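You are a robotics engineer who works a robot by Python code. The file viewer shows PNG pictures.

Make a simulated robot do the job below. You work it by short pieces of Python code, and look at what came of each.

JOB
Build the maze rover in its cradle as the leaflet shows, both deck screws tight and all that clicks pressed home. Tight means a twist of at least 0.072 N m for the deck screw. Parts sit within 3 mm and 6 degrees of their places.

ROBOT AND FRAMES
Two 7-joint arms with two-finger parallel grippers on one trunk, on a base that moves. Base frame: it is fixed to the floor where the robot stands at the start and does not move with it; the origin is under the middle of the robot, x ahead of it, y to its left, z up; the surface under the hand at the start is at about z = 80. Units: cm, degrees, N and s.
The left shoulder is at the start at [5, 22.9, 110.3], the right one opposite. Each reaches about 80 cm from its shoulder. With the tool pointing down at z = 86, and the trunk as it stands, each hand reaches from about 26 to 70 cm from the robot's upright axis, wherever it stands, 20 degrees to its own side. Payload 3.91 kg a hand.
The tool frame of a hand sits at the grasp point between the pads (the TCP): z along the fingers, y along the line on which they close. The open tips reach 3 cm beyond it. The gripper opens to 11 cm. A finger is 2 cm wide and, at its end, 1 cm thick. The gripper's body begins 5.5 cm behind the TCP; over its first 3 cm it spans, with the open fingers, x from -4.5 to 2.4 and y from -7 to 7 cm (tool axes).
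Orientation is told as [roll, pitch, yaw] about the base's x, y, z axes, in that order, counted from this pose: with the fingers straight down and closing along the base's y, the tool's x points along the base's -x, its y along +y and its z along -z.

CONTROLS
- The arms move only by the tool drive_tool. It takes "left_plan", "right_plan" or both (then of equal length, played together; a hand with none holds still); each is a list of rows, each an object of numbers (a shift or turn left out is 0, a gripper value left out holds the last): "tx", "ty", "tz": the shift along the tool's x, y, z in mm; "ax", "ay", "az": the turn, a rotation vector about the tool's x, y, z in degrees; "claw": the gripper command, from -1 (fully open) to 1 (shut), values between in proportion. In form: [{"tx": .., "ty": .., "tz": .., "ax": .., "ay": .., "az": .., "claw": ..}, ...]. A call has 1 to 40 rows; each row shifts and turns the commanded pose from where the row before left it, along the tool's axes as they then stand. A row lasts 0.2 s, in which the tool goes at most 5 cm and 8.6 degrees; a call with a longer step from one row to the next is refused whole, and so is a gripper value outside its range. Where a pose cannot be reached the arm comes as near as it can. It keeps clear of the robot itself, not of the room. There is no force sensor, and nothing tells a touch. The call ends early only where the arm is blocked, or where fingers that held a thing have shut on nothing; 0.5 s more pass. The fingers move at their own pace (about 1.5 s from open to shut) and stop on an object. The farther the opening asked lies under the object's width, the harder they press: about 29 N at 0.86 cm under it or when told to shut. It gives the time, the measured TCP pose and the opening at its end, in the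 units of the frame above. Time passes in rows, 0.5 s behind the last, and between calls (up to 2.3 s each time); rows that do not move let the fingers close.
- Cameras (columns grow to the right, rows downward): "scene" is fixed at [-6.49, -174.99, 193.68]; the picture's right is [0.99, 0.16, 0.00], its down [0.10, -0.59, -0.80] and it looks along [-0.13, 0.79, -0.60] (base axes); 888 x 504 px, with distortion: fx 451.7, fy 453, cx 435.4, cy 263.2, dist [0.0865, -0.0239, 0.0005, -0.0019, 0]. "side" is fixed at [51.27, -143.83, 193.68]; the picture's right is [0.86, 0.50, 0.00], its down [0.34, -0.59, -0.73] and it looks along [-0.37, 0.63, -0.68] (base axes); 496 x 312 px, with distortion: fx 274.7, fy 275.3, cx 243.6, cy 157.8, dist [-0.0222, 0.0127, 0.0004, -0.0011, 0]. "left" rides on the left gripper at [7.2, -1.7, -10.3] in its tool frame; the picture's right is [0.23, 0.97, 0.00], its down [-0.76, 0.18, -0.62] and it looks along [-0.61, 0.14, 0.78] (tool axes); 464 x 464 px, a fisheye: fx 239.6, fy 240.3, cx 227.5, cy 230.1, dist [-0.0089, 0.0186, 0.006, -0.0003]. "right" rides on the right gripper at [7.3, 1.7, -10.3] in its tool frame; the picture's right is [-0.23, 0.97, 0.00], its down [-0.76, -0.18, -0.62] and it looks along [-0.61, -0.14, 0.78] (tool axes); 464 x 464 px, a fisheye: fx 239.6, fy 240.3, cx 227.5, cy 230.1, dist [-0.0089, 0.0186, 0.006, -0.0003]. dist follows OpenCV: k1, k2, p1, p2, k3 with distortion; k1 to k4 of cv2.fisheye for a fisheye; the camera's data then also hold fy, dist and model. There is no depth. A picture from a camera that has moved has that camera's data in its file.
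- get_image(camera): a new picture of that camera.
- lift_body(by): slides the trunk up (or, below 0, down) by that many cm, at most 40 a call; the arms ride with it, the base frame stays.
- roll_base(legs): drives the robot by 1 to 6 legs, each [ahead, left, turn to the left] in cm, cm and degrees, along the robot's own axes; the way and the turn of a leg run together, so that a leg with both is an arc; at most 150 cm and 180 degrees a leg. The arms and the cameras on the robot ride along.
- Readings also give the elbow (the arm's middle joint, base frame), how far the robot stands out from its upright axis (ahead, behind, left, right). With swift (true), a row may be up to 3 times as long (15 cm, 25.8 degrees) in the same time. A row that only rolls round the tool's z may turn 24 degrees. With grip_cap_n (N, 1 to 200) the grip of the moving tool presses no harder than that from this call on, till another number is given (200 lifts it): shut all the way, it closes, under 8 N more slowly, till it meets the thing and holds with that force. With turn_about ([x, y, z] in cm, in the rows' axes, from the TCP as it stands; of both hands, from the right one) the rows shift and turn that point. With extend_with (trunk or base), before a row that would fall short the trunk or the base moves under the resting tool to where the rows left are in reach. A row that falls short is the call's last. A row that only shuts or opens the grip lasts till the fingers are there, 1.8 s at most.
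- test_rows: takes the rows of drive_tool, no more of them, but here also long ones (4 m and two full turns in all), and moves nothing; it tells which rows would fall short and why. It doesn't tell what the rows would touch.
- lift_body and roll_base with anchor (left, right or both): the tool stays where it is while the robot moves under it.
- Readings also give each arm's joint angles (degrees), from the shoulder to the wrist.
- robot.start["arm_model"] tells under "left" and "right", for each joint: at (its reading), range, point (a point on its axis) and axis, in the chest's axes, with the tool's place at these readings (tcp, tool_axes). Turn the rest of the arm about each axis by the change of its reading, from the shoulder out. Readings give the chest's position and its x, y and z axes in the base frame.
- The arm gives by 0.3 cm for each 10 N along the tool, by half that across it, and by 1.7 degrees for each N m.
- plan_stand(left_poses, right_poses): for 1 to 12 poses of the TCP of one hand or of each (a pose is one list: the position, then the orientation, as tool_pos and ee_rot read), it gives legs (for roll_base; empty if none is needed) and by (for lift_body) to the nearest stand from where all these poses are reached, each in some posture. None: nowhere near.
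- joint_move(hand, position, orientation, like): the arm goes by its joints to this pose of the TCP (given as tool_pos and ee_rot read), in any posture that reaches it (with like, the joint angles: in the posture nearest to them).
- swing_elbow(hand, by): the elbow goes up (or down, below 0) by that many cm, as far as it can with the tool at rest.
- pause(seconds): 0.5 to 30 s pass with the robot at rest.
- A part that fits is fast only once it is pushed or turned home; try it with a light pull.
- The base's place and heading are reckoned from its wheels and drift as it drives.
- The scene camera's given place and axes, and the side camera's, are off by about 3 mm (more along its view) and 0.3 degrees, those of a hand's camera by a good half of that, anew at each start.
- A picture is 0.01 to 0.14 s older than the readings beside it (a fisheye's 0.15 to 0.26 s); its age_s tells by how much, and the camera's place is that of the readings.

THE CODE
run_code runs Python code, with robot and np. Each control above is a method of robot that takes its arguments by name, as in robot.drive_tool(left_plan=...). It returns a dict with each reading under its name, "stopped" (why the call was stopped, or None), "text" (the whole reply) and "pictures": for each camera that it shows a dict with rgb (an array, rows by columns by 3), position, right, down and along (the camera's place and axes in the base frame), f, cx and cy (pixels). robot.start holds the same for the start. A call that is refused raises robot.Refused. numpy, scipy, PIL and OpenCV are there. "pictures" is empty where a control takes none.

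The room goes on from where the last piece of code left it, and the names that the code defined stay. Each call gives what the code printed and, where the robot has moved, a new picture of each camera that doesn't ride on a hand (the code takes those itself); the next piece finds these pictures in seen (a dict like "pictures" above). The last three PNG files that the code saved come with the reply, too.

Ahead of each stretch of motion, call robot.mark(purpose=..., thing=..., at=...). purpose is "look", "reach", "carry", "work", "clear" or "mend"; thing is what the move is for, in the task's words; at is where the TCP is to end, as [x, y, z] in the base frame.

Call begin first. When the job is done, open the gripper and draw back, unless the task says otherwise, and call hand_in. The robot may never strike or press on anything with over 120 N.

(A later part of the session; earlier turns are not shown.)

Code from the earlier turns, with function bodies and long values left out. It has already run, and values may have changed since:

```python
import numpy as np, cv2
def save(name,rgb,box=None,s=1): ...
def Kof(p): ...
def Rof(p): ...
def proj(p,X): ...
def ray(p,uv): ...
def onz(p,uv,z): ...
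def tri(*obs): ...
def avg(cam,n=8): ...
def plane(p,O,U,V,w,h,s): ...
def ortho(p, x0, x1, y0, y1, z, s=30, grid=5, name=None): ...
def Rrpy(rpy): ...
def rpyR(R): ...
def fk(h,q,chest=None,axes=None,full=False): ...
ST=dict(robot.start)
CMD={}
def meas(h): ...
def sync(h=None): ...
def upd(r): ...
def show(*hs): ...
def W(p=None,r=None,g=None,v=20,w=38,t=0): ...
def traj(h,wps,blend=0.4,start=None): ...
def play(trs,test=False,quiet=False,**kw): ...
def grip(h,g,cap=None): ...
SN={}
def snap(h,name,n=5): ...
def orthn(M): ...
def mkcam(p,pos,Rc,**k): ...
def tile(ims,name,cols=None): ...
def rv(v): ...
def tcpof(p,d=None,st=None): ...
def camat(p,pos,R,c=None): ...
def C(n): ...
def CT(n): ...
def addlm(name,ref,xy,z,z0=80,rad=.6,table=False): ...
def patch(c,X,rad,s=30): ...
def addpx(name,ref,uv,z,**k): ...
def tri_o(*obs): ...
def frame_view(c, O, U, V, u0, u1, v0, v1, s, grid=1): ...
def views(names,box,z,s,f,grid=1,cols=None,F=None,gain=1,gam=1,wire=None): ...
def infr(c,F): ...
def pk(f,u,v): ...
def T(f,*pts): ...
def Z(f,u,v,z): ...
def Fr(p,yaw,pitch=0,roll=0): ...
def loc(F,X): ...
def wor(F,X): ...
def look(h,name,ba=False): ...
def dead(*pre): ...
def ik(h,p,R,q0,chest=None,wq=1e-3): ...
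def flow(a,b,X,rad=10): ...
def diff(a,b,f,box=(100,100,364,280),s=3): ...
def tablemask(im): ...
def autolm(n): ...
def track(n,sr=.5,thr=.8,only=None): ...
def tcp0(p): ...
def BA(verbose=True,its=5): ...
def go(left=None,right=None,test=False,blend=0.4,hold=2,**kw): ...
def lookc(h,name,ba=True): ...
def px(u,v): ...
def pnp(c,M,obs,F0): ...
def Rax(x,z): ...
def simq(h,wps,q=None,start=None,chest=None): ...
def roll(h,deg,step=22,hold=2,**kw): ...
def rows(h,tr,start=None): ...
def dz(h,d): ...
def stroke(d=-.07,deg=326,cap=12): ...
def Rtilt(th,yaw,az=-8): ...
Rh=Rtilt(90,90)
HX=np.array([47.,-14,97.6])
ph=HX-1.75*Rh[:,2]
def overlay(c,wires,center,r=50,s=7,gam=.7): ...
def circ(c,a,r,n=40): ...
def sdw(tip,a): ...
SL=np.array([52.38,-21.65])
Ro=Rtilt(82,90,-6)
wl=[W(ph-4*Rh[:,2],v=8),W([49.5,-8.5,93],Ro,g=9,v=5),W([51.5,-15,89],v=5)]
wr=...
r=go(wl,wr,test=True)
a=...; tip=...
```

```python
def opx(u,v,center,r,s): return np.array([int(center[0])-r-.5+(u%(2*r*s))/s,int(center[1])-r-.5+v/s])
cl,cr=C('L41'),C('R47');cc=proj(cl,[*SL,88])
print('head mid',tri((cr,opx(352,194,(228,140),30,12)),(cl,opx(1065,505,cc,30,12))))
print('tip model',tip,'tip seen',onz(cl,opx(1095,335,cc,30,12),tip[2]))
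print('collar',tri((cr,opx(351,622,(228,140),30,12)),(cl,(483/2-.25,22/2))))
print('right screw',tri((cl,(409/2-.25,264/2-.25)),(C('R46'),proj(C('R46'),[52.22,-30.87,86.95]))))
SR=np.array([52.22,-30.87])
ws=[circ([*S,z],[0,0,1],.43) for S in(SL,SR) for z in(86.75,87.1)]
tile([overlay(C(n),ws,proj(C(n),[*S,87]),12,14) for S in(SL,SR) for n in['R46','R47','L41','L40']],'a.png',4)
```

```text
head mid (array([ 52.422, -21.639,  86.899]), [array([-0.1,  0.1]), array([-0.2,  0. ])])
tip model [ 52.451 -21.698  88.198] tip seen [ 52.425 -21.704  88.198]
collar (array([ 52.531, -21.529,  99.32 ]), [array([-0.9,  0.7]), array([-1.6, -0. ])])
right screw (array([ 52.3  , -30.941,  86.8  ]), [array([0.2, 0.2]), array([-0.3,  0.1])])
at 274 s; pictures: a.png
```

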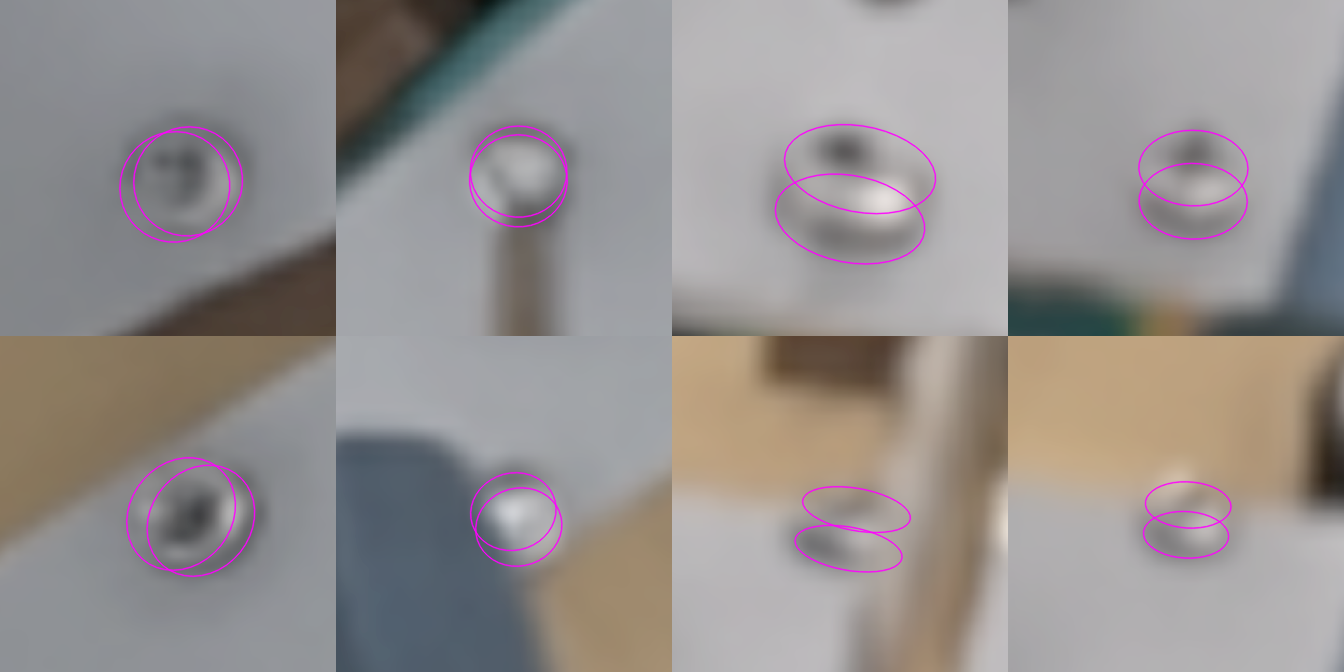

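```python
tg=CMD['right'][0].copy();tg[:2]+=[-.03,.06]
robot.mark(purpose='work',thing='deck screw',at=[tg[0],tg[1],105.1])
go(right=[W([tg[0],tg[1],106.0],v=1.5),W([tg[0],tg[1],105.05],v=1)],grip_cap_n=9);lookc('right','R48');snap('left','L42')['stand']=1
cl=C('L41')
def LV(n): return dict(cl,rgb=SN[n]['rgb'])
def sdview(pairs,S=SL,f='a'):
    ims=[]
    for r_,l_ in pairs: ims+=[overlay(LV(l_),[],proj(cl,[*S,87.6]),22,10),overlay(LV(l_),[],proj(cl,[*S,96.5]),44,5),overlay(C(r_),[],(228,190),73,3)]
    tile(ims,f+'.png',3)
sdview([('R47','L41'),('R48','L42')])
```

```text
right pos [ 52.25 -21.61 105.07] rot [0.1, -0.3, -119.9] gap 3.35 err [-0.1  -0.07  0.02] [-0.31   0.063  0.1  ] q [ 101.   12.  -79.   89.  101. -104. -161.]
t 275.8 chest [9.72, -22.06, 110.49] base [9.75, -22.04, -0.1]
R48 13 med 0.26 BA-cmd [ 0.019 -0.131  0.147] [ 0.033 -0.009 -0.029] [('aR11_0', 1.7), ('aR4_4', 1.1)]
R48 tcp [ 52.369 -21.671 105.197] [   0.131   -0.17  -119.895]
at 276 s; pictures: scene, side, a.png
```

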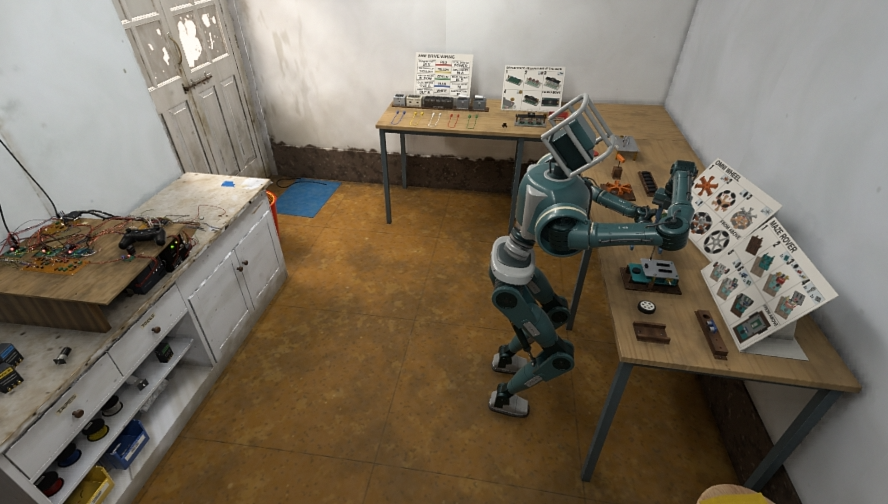

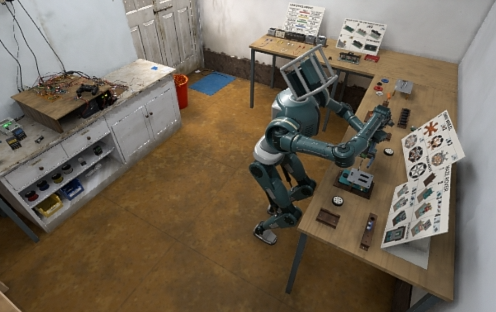

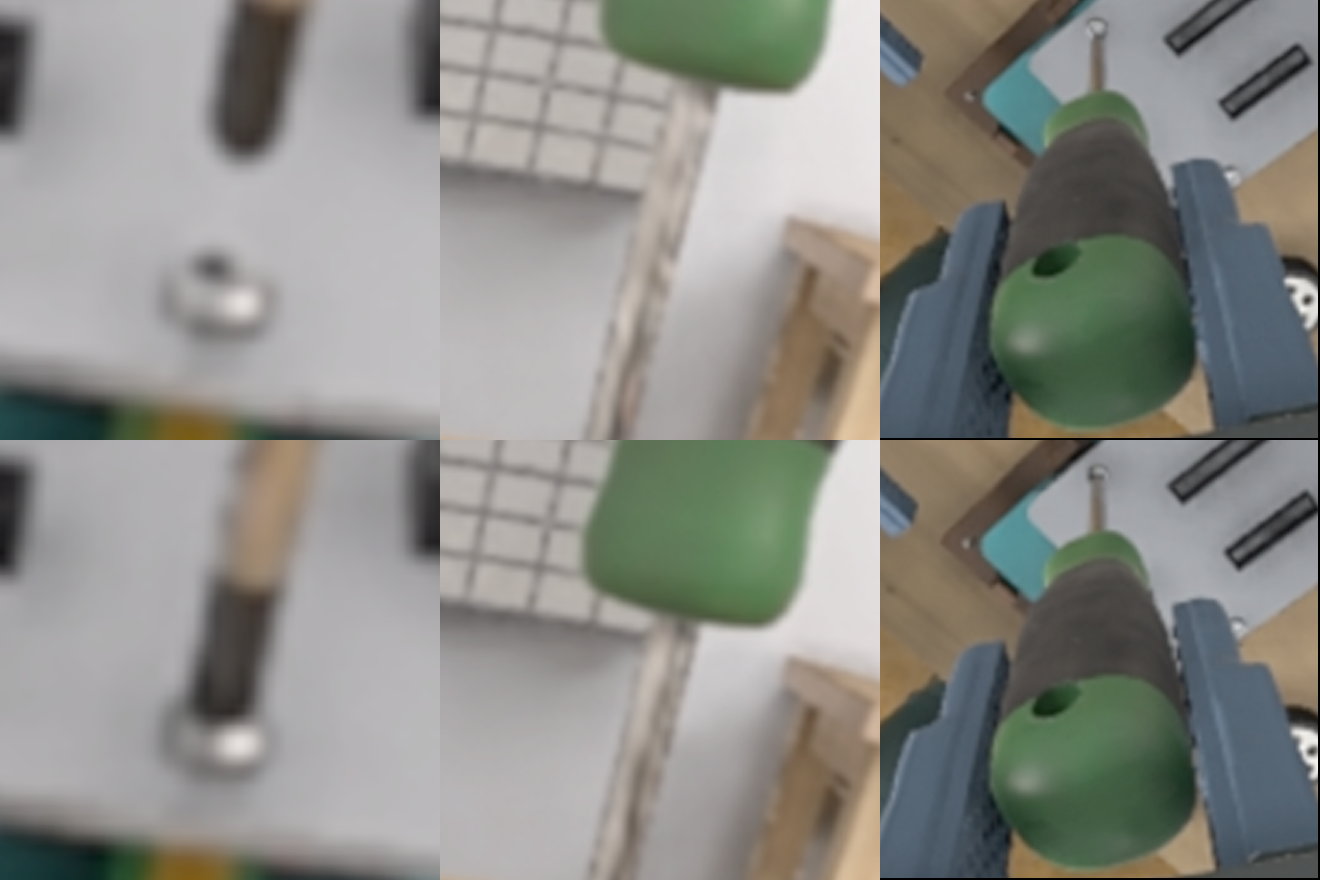

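```python
def collar(n,S=SL):
    c=LV(n);d=np.r_[S,0]-c['position'];d[2]=0;d/=np.linalg.norm(d);u=np.array([d[1],-d[0],0])
    im=plane(c,np.r_[S,100]-2.5*u,u,[0,0,-1],5,5,50).astype(float);g=np.clip((im[...,1]/(im[...,0]+im[...,2]+1)*2-1.1)/.25,0,1)
    z=100-(np.r_[g[60:,80:100].sum(0),g[60:,150:170].sum(0)].mean()+60)/50;v=int((100-z-.75)*50);row=g[v-10:v+10].mean(0)
    return round(z,3),round((row*np.arange(250)).sum()/row.sum()/50-2.5,3)
print(collar('L41'),collar('L42'))
roll('right',110,step=12);lookc('right','R49');snap('left','L43')['stand']=1
print(collar('L43'));sdview([('R48','L42'),('R49','L43')]);diff('L42','L43','b',(90,110,300,260),3.5)
```

```text
(np.float64(98.506), np.float64(-0.083)) (np.float64(97.262), np.float64(-0.019))
right pos [ 52.26 -21.47 105.05] rot [-0.1, 0.2, 130.5] gap 3.35 err [-0.09  0.07  0.  ] [-0.088 -0.206  0.5  ] q [108.  13. -87.  89. 107. -97. -53.]
t 278.5 chest [9.73, -22.06, 110.5] base [9.75, -22.04, -0.1]
R49 10 med 0.17 BA-cmd [-0.104 -0.078  0.014] [-0.029 -0.017  0.161] []
R49 tcp [ 52.246 -21.618 105.064] [ -0.035   0.208 130.692]
(np.float64(97.155), np.float64(-0.005))
at 279 s; pictures: scene, side, a.png, b.png
```

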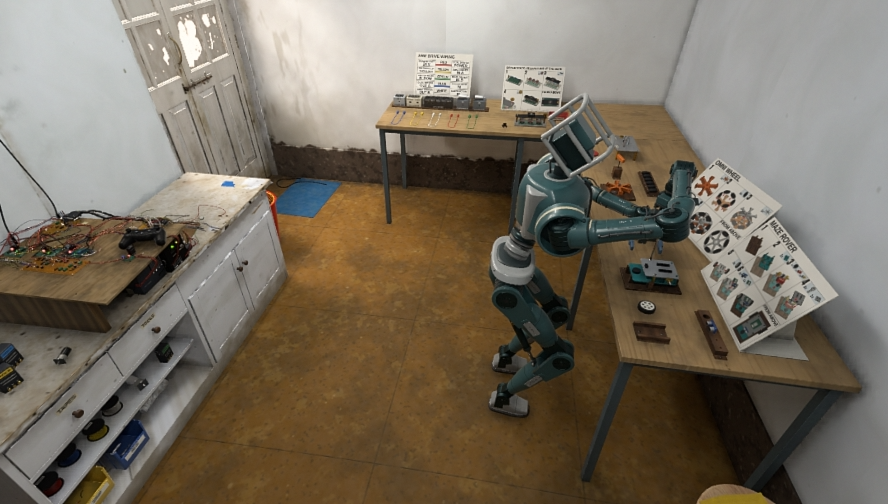

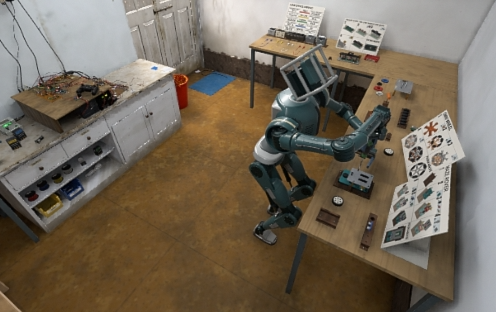

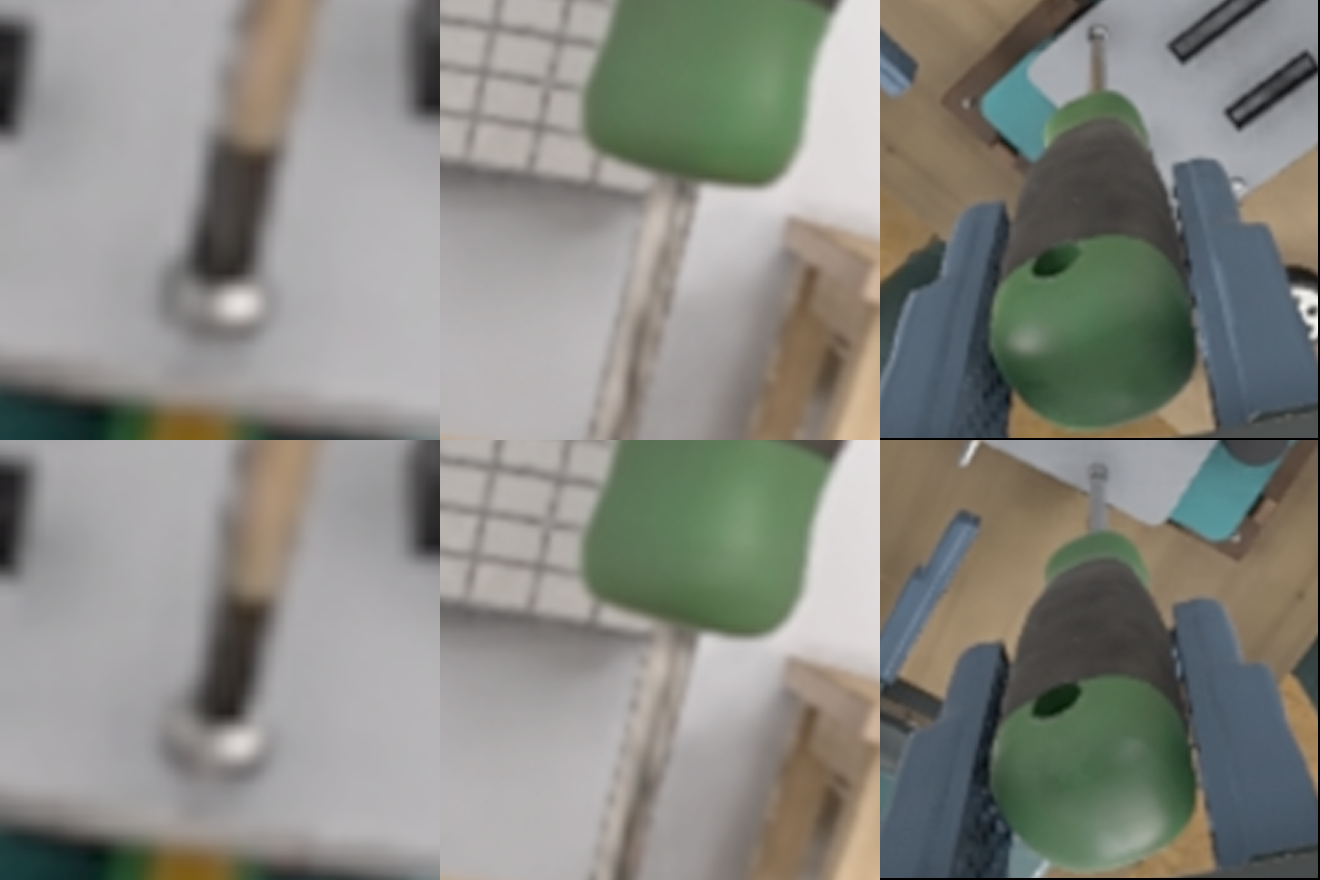

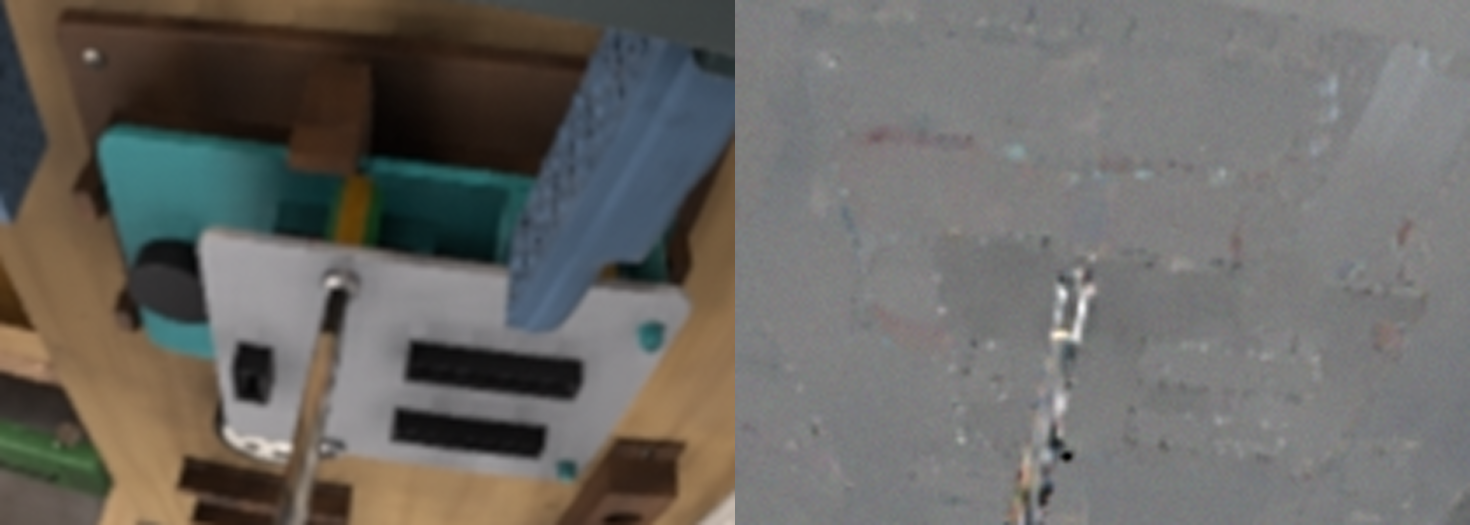

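```python
dz('right',-.15)
roll('right',105,step=12);lookc('right','R50');snap('left','L44')['stand']=1
print(collar('L44'));sdview([('R49','L43'),('R50','L44')]);diff('L43','L44','b',(90,110,300,260),3.5)
```

```text
right pos [ 52.35 -21.51 104.88] rot [-0.2, -0.2, 25.4] gap 3.03 err [ 0.    0.03 -0.02] [-0.096 -0.266  0.4  ] q [116.  13. -98.  89. 115. -89.  49.]
t 281.7 chest [9.74, -22.06, 110.44] base [9.75, -22.04, -0.1]
R50 17 med 0.29 BA-cmd [ 0.01  -0.02  -0.006] [-0.024  0.044  0.457] [('aR6_0', 1.1), ('aR6_2', 2.2)]
R50 tcp [ 52.36  -21.56  104.894] [-0.17  -0.055 25.9  ]
(np.float64(97.162), np.float64(0.049))
at 282 s; pictures: scene, side, a.png, b.png
```

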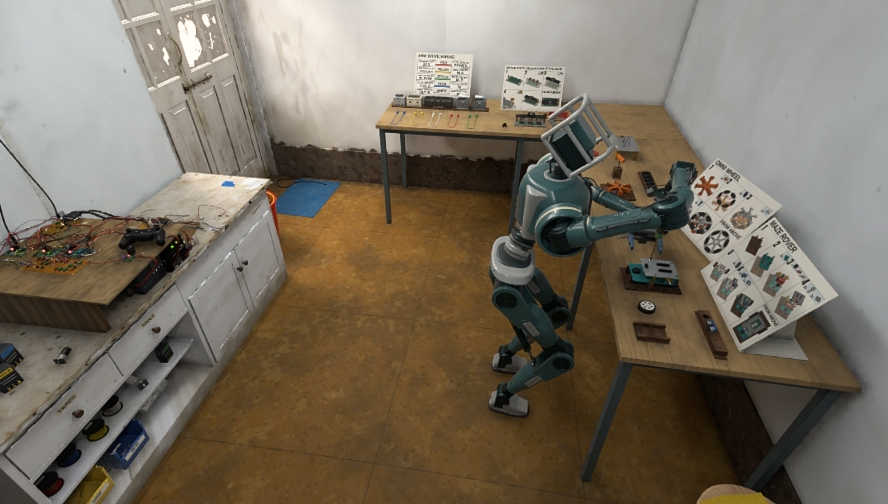

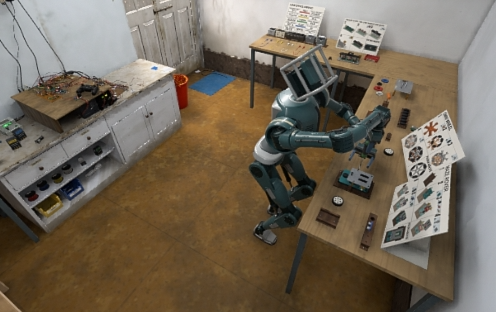

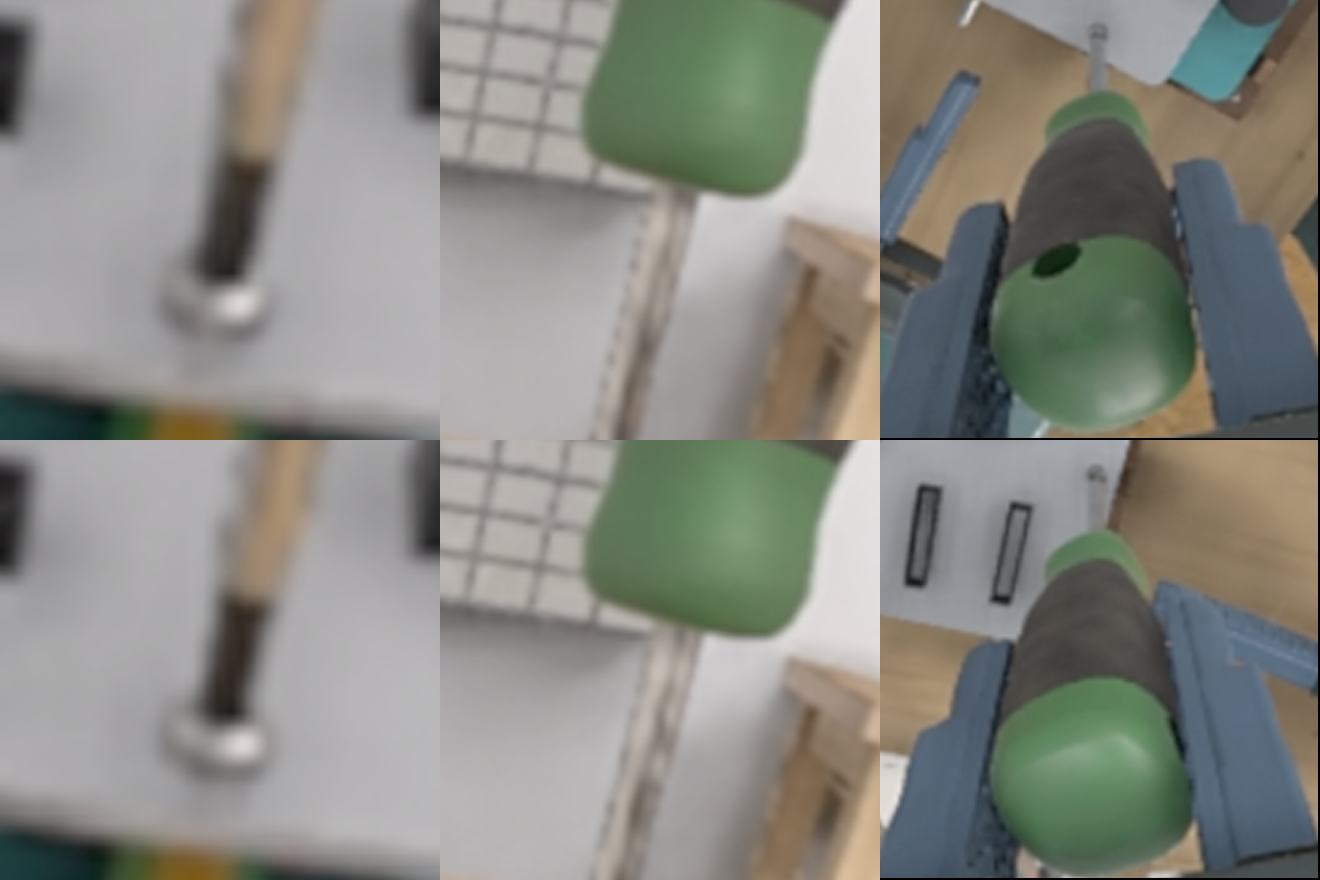

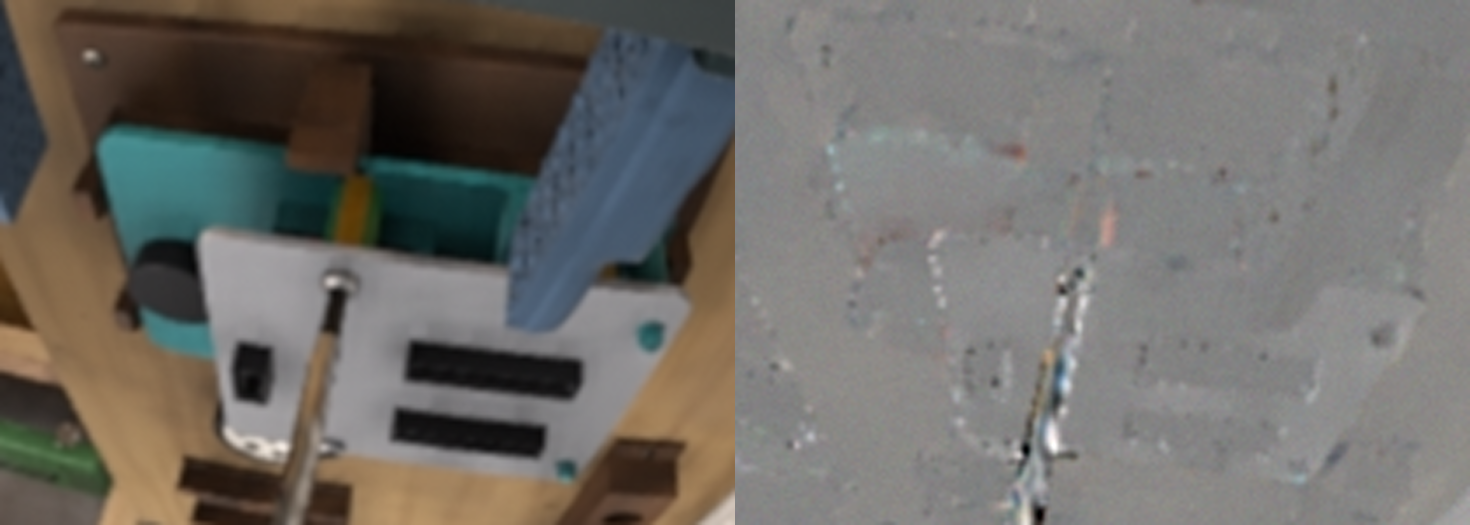

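```python
robot.mark(purpose='carry',thing='screwdriver',at=[52.22,-30.8,105.0])
t2=np.array([52.22,-30.8])
go(right=[W([tg[0],tg[1],105.3],[0,0,27],v=1.5),W([tg[0],tg[1],106.9],[0,0,33],v=3),W([t2[0],t2[1],107.0],[0,0,140],v=6),W([t2[0],t2[1],106.2],[0,0,150],v=3)])
look('right','R51',True);snap('left','L45')['stand']=1
p,R=tcpof('R51');tip=p+R@[0.0,0,18.08];a=-R[:,2];cc=proj(cl,[*SR,87.6])
tile([overlay(C('R51'),sdw(tip,a)[:3],(228,140),30,12),overlay(LV('L45'),sdw(tip,a)+[circ([*SR,86.68],a,.43)],cc,20,18)],'b.png')
sdview([('R51','L45')],SR)
tile([overlay(LV(n),[],proj(cl,[*SL,87]),12,20) for n in ['L41','L45']],'c.png')
```

```text
right pos [ 52.24 -30.82 106.27] rot [-0.1, 0.0, 150.0] gap 3.03 err [ 0.02 -0.02  0.07] [ 0.087 -0.05  -0.   ] q [ 107.   29.  -84.   99.  107. -102.  -78.]
t 286.6 chest [9.75, -22.06, 110.44] base [9.75, -22.04, -0.1]
R51 tracked 12
R51 12 med 0.21 BA-cmd [-0.001 -0.052  0.049] [-0.045  0.011 -0.257] []
R51 tcp [ 52.219 -30.852 106.249] [  0.001   0.037 149.866] minus cmd [-0.001 -0.052  0.049]
at 287 s; pictures: scene, side, b.png, a.png, c.png
```

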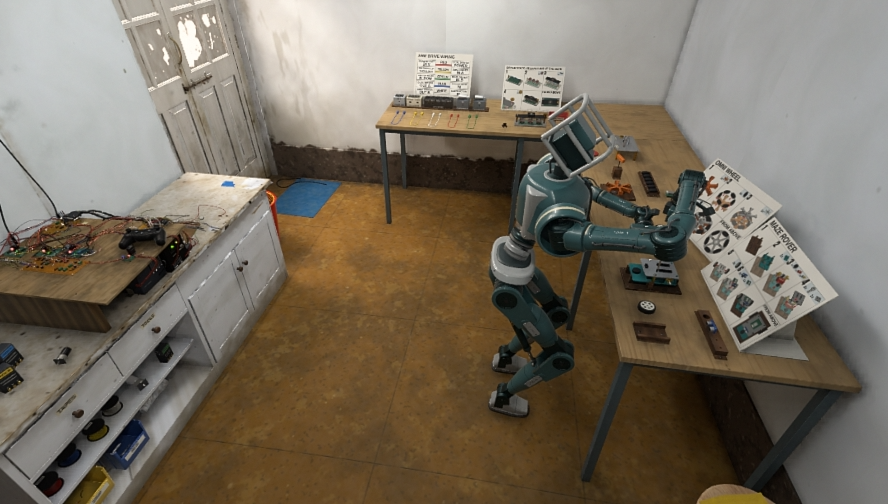

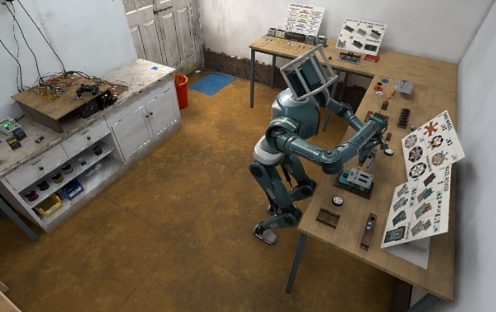

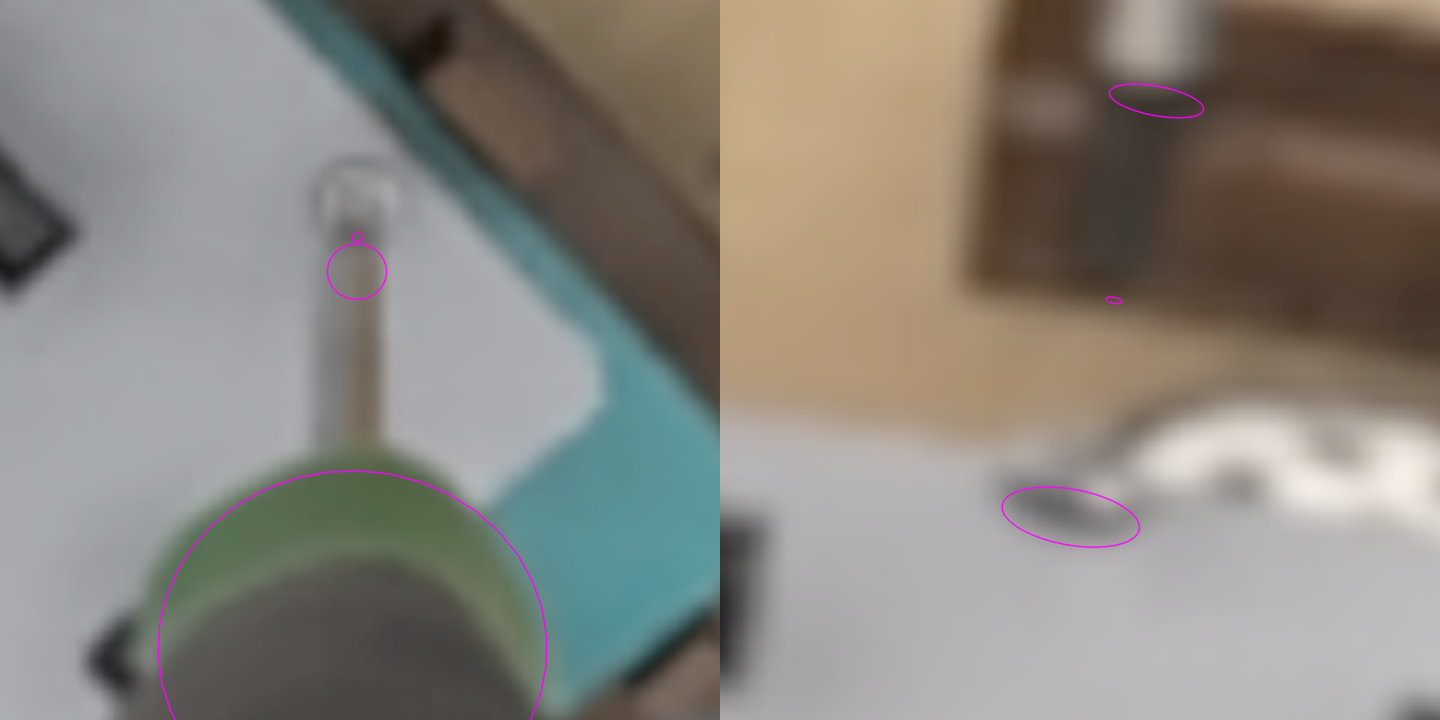

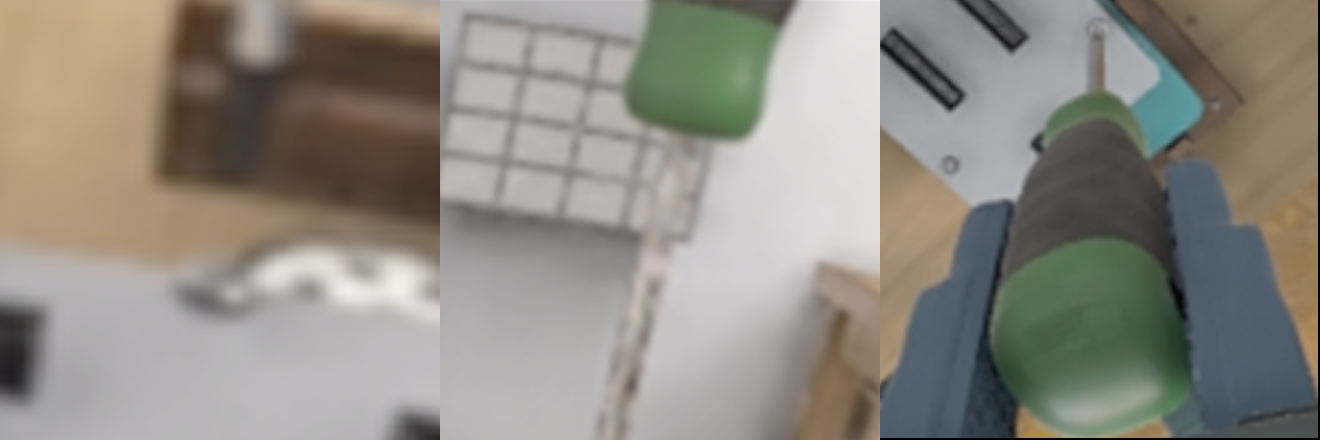

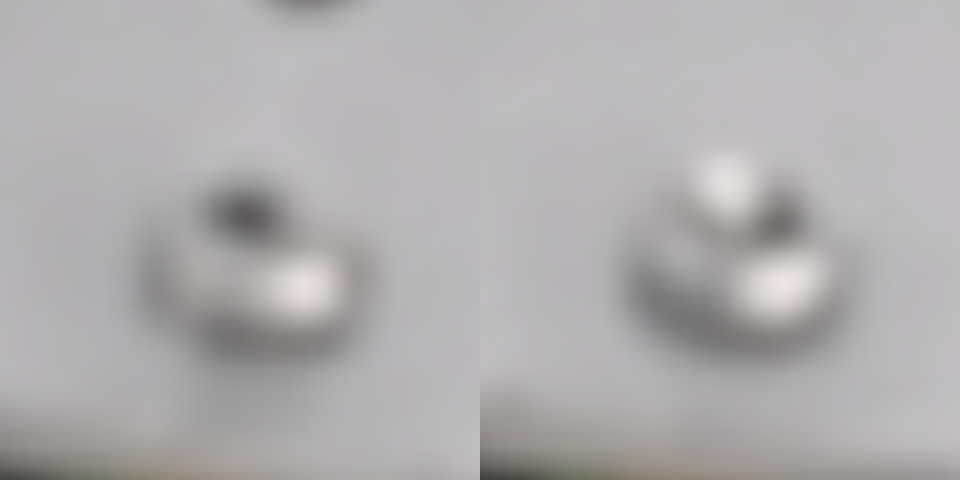

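```python
robot.mark(purpose='work',thing='deck screw',at=[t2[0],t2[1],104.8])
t2=t2+[-.02,-.04]
print(collar('L45',SR))
go(right=[W([t2[0],t2[1],105.8],v=1.5),W([t2[0],t2[1],104.75],v=1)]);lookc('right','R52');snap('left','L46')['stand']=1
print(collar('L46',SR))
roll('right',110,step=12);lookc('right','R53');snap('left','L47')['stand']=1
print(collar('L47',SR));sdview([('R52','L46'),('R53','L47')],SR);diff('L46','L47','b',(90,110,300,260),3.5)
```

```text
(np.float64(98.529), np.float64(-0.078))
right pos [ 52.3  -30.87 104.94] rot [0.0, -0.1, 149.9] gap 3.02 err [ 0.1  -0.03  0.19] [ 0.05   0.087 -0.1  ] q [ 105.   29.  -84.  100.  106. -100.  -77.]
t 288.9 chest [9.71, -22.06, 110.45] base [9.75, -22.04, -0.1]
R52 10 med 0.10 BA-cmd [ 0.025 -0.03   0.228] [-0.032  0.031 -0.015] []
R52 tcp [ 52.225 -30.87  104.978] [  0.014  -0.014 150.007]
(np.float64(97.266), np.float64(-0.101))
right pos [ 52.16 -30.87 104.87] rot [0.0, -0.1, 40.4] gap 3.2 err [-0.04 -0.03  0.12] [ 0.065 -0.076  0.4  ] q [113.  30. -94. 100. 111. -94.  30.]
t 291.6 chest [9.86, -22.05, 110.29] base [9.75, -22.04, -0.1]
R53 19 med 0.26 BA-cmd [-0.027 -0.077  0.038] [-0.053  0.008  0.379] [('aR11_0', 2.7), ('aR6_0', 1.3), ('aR6_2', 1.9), ('aR4_3', 1.6)]
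R53 tcp [ 52.173 -30.917 104.788] [-0.056 -0.04  40.829]
(np.float64(97.162), np.float64(0.048))
at 292 s; pictures: scene, side, a.png, b.png
```

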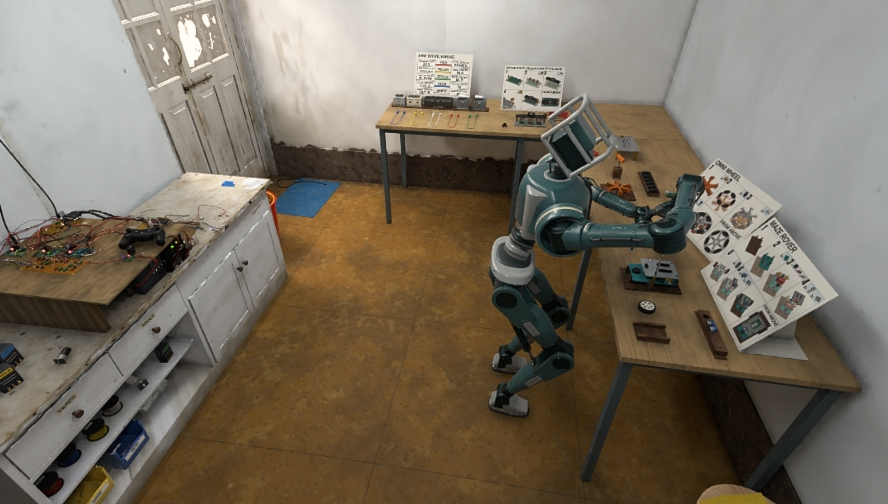

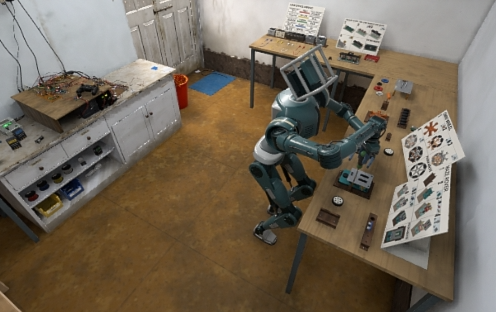

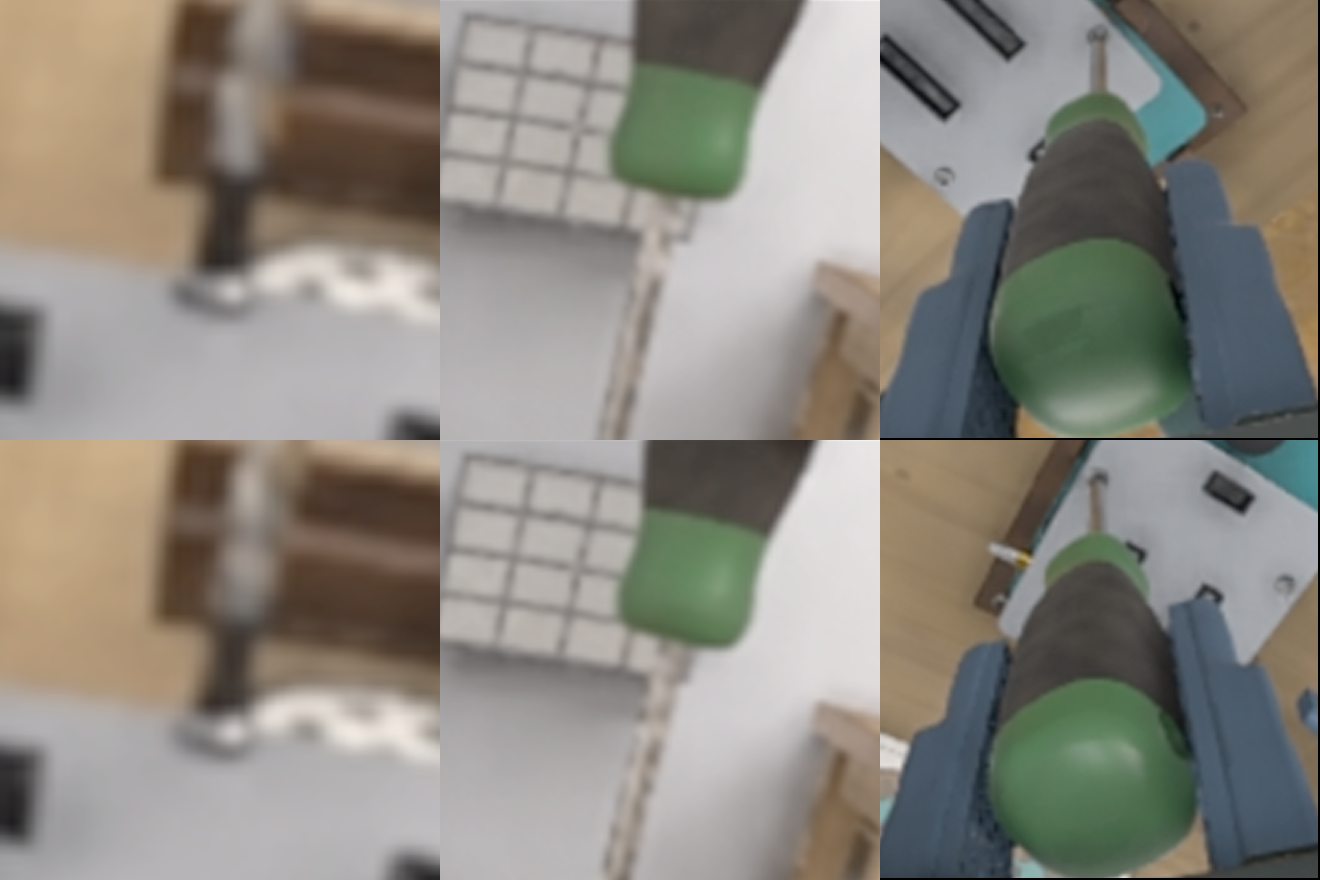

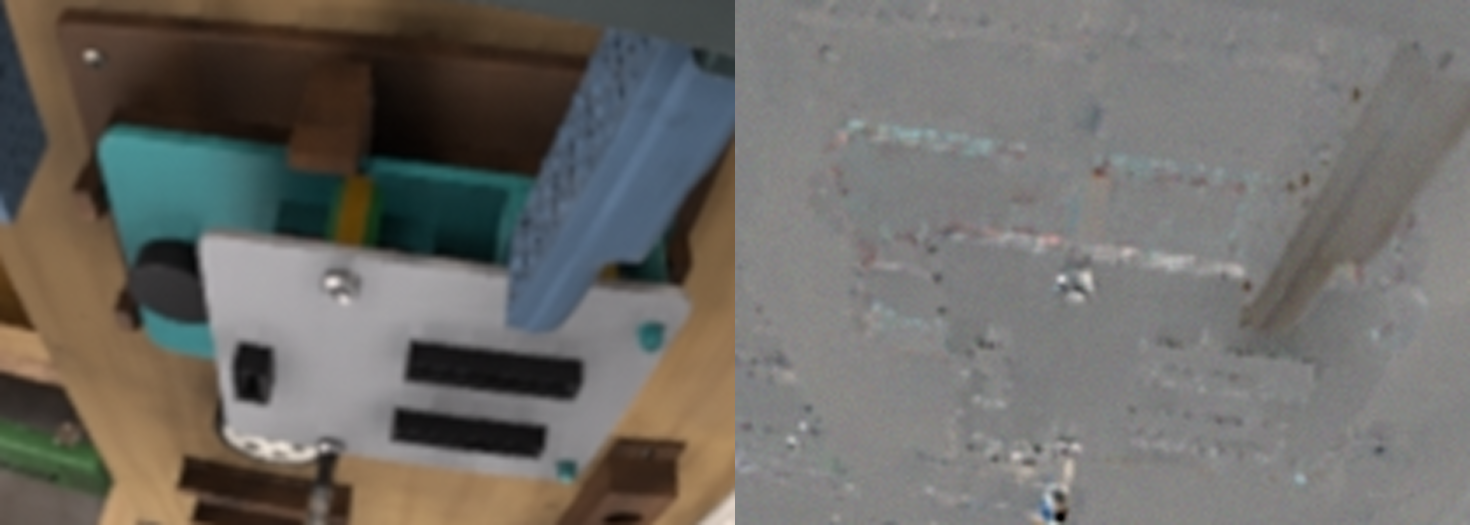

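```python
dz('right',-.12)
roll('right',35,step=10);lookc('right','R54');snap('left','L48')['stand']=1
print(collar('L48',SR));sdview([('R53','L47'),('R54','L48')],SR)
tile([overlay(LV(n),[],(238,60),60,5) for n in ['L47','L48']],'b.png')
```

```text
right pos [ 52.14 -30.87 104.66] rot [0.2, 0.3, 5.3] gap 3.3 err [-0.06 -0.03  0.03] [0.172 0.317 0.299] q [117.  29. -99. 100. 114. -90.  64.]
t 293.6 chest [9.87, -22.05, 110.26] base [9.75, -22.04, -0.1]
R54 19 med 0.19 BA-cmd [-0.018 -0.113  0.048] [-0.031 -0.081  0.226] [('aR6_2', 3.0)]
R54 tcp [ 52.182 -30.953 104.678] [0.202 0.203 5.634]
(np.float64(97.149), np.float64(-0.023))
at 294 s; pictures: scene, side, a.png, b.png
```

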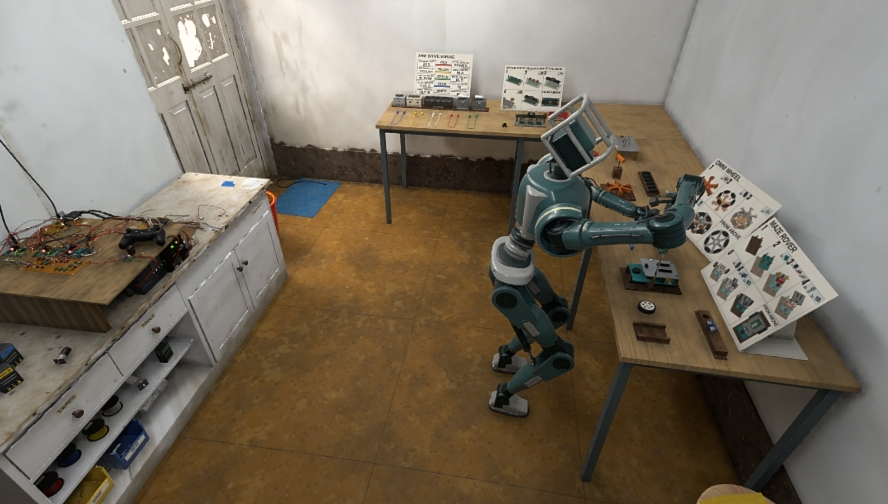

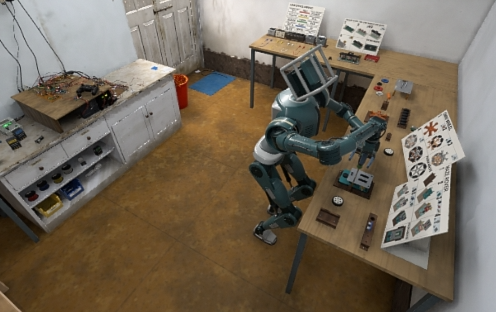

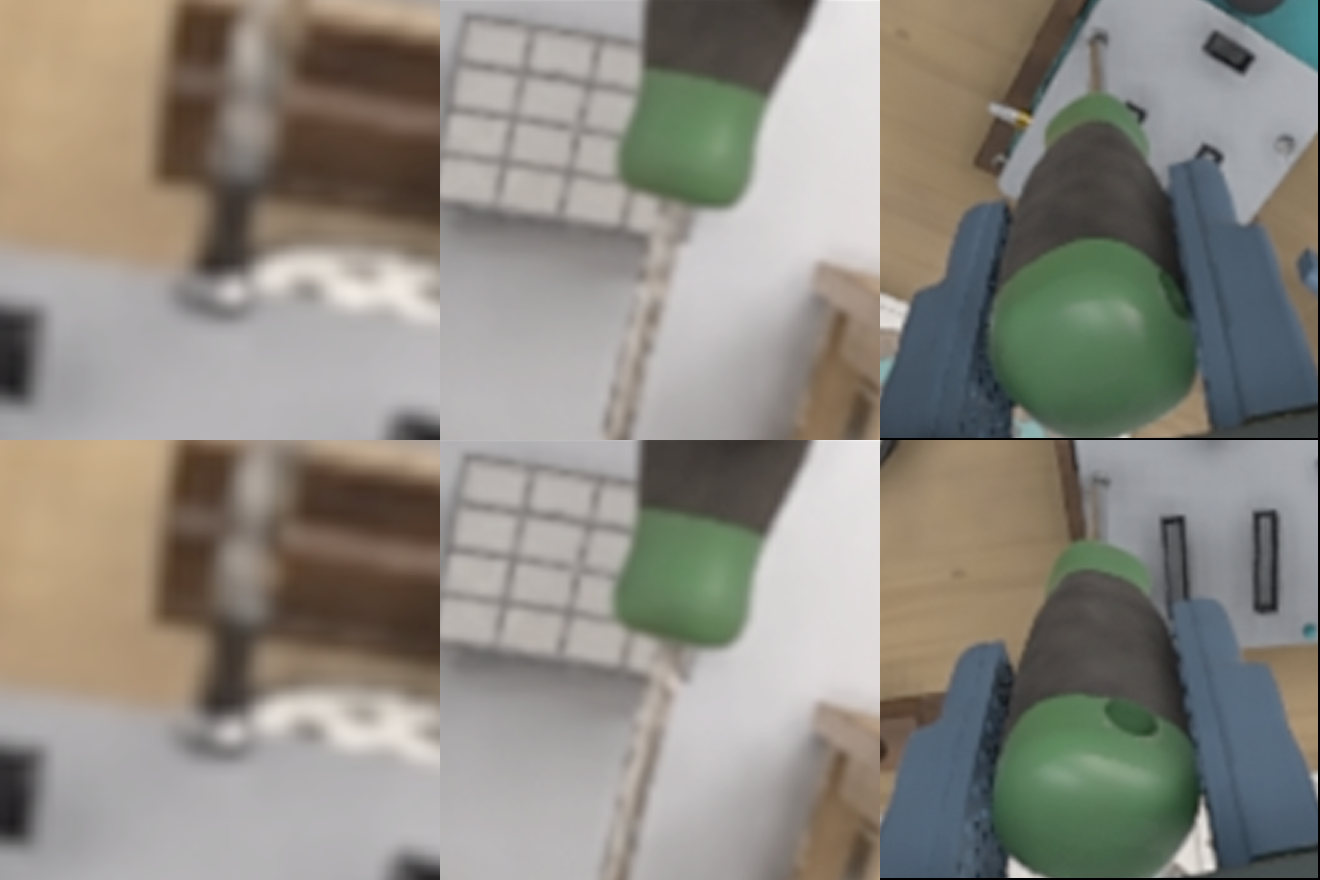

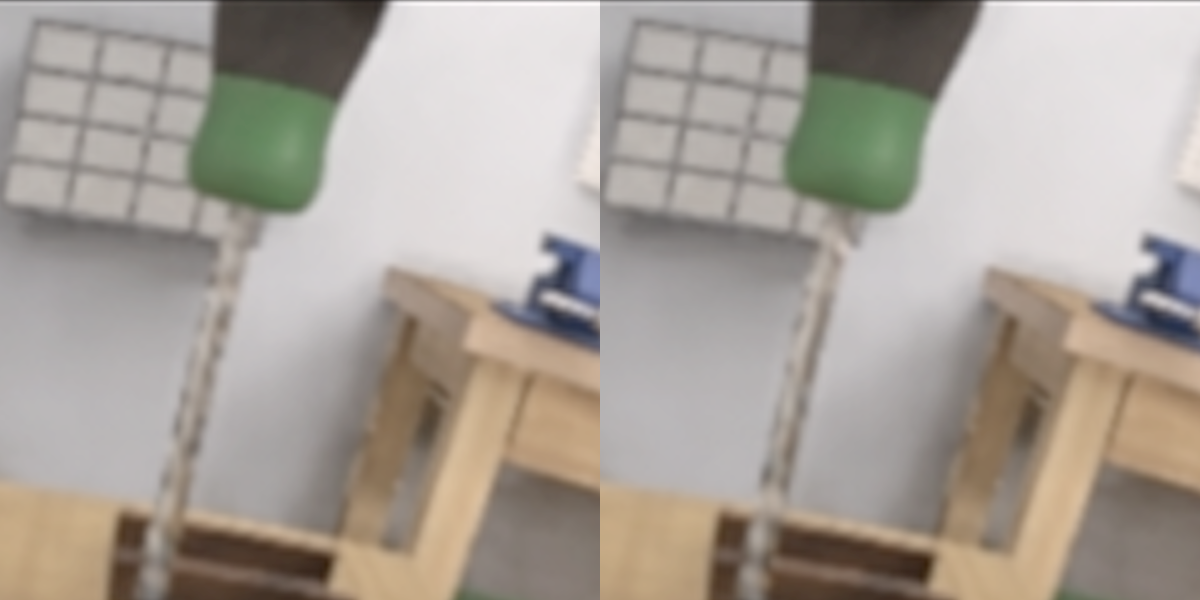

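```python
def holeaz(n,u,v,cx,r=1.5):
    c=camat(SN[n],np.zeros(3),np.eye(3));d=ray(c,opx(u,v,(228,190),73,3));o=c['position']-[cx,0,0]
    A=d[0]**2+d[1]**2;B=o[0]*d[0]+o[1]*d[1];t=(-B-np.sqrt(B*B-A*(o[0]**2+o[1]**2-r*r)))/A;X=o+t*d;return np.degrees(np.arctan2(X[1],X[0])),X[2]
h0,h1=holeaz('R48',1057-880,261,.05),holeaz('R54',1130-880,718-440,-.15);print(h0,h1)
slip=180-(h1[0]-h0[0]);yw=82-slip;print(slip,yw)
Rr=Rrpy([0,0,yw]);pr=np.array([46.99,-14.05,102.15])-Rr@[-.15,0,0]
wr=[W([t2[0],t2[1],105.1],[0,0,6],v=1.5),W([t2[0],t2[1],107.2],[0,0,6],v=4),W(pr+[.3,-1,5],Rr,v=9),W(pr+[0,0,4],v=5),W(pr,v=6)]
wl=[W([49.5,-8,92.5],Ro,v=7),W(ph-5*Rh[:,2],Rh,g=6,v=7)]
r=go(wl,wr,test=True)
if 'every' in r['text']:
    robot.mark(purpose='carry',thing='screwdriver',at=list(pr))
    go(wl,wr,grip_cap_n=20);look('left','L49');look('right','R55',True)
    tip=np.array([46.98,-14.1,84.25]);a=np.array([0,0,1.])
    tile([overlay(C('R55'),sdw(tip,a),(228,175),90,4),overlay(C('L49'),sdw(tip,a),(240,175),120,3)],'a.png')
```

```text
(np.float64(-9.071629100821045), np.float64(-0.8158693395056513)) (np.float64(33.16603927518983), np.float64(-1.0257484067511697))
137.76233162398913 -55.76233162398913
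23 rows: every row is in reach
STOPPED stopped in row 16 (right hand): the held thing left the tool; the commanded pose is now the measured one
t: 297.1
left_tool_pos: [47.98, -7.26, 97.52]
left_ee_rot: [-29.8, 89.9, 52.5]
left_finger_gap: 5.9
left_joint angles: [33.1, 61.1, -42.9, 107.5, -25.5, 62.5, -88.2]
left_elbow: [25.21, 27.33, 97.55]
right_tool_pos: [47.22, -14.64, 106.62]
right_ee_rot: [-0.1, 0.1, -55.1]
right_finger_gap: 1.91
right_joint angles: [126.0, 1.6, -102.2, 87.2, 126.9, -82.7, 134.3]
right_elbow: [40.04, -43.66, 128.01]
left joints allow a turn about the tool's z of: [110.0, -300.0]
right joints allow a turn about the tool's z of: [60.0, -310.0]
trunk travel left (down, up): [-32.3, 18.0]
robot x, y, heading: [9.75, -22.04, -0.1]
stands out: [45.0, 29.5, 56.6, 29.5]
chest position: [9.87, -22.05, 110.32]
chest axes: [[1.0, 0.0001, 0.0], [-0.0001, 1.0, 0.0], [0.0, 0.0, 1.0]]
stopped in row 16 (right hand): the held thing left the tool; the commanded pose is now the measured one
left pos [47.98 -7.26 97.52] rot [-29.8, 89.9, 52.5] gap 5.9 err [ 0.041  0.056 -0.08 ] [ 0.079 -0.061  0.3  ] q [ 33.  61. -43. 108. -26.  62. -88.]
right pos [ 47.22 -14.64 106.62] rot [-0.1, 0.1, -55.1] gap 1.91 err [ 0.314 -0.714  4.47 ] [0.026 0.139 0.662] q [ 126.    2. -102.   87.  127.  -83.  134.]
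t 297.1 chest [9.87, -22.05, 110.32] base [9.75, -22.04, -0.1]
L49 tracked 3
L49 tcp [47.955 -7.337 97.555] [-44.098  89.885  38.187] minus cmd [ 0.016 -0.021 -0.045]
R55 tracked 12
R55 12 med 0.14 BA-cmd [ 0.431 -0.793  4.489] [-0.029 -0.108  0.017] []
R55 tcp [ 47.336 -14.719 106.639] [  0.012   0.104 -55.074] minus cmd [ 0.431 -0.793  4.489]
at 297 s; pictures: scene, side, a.png
```

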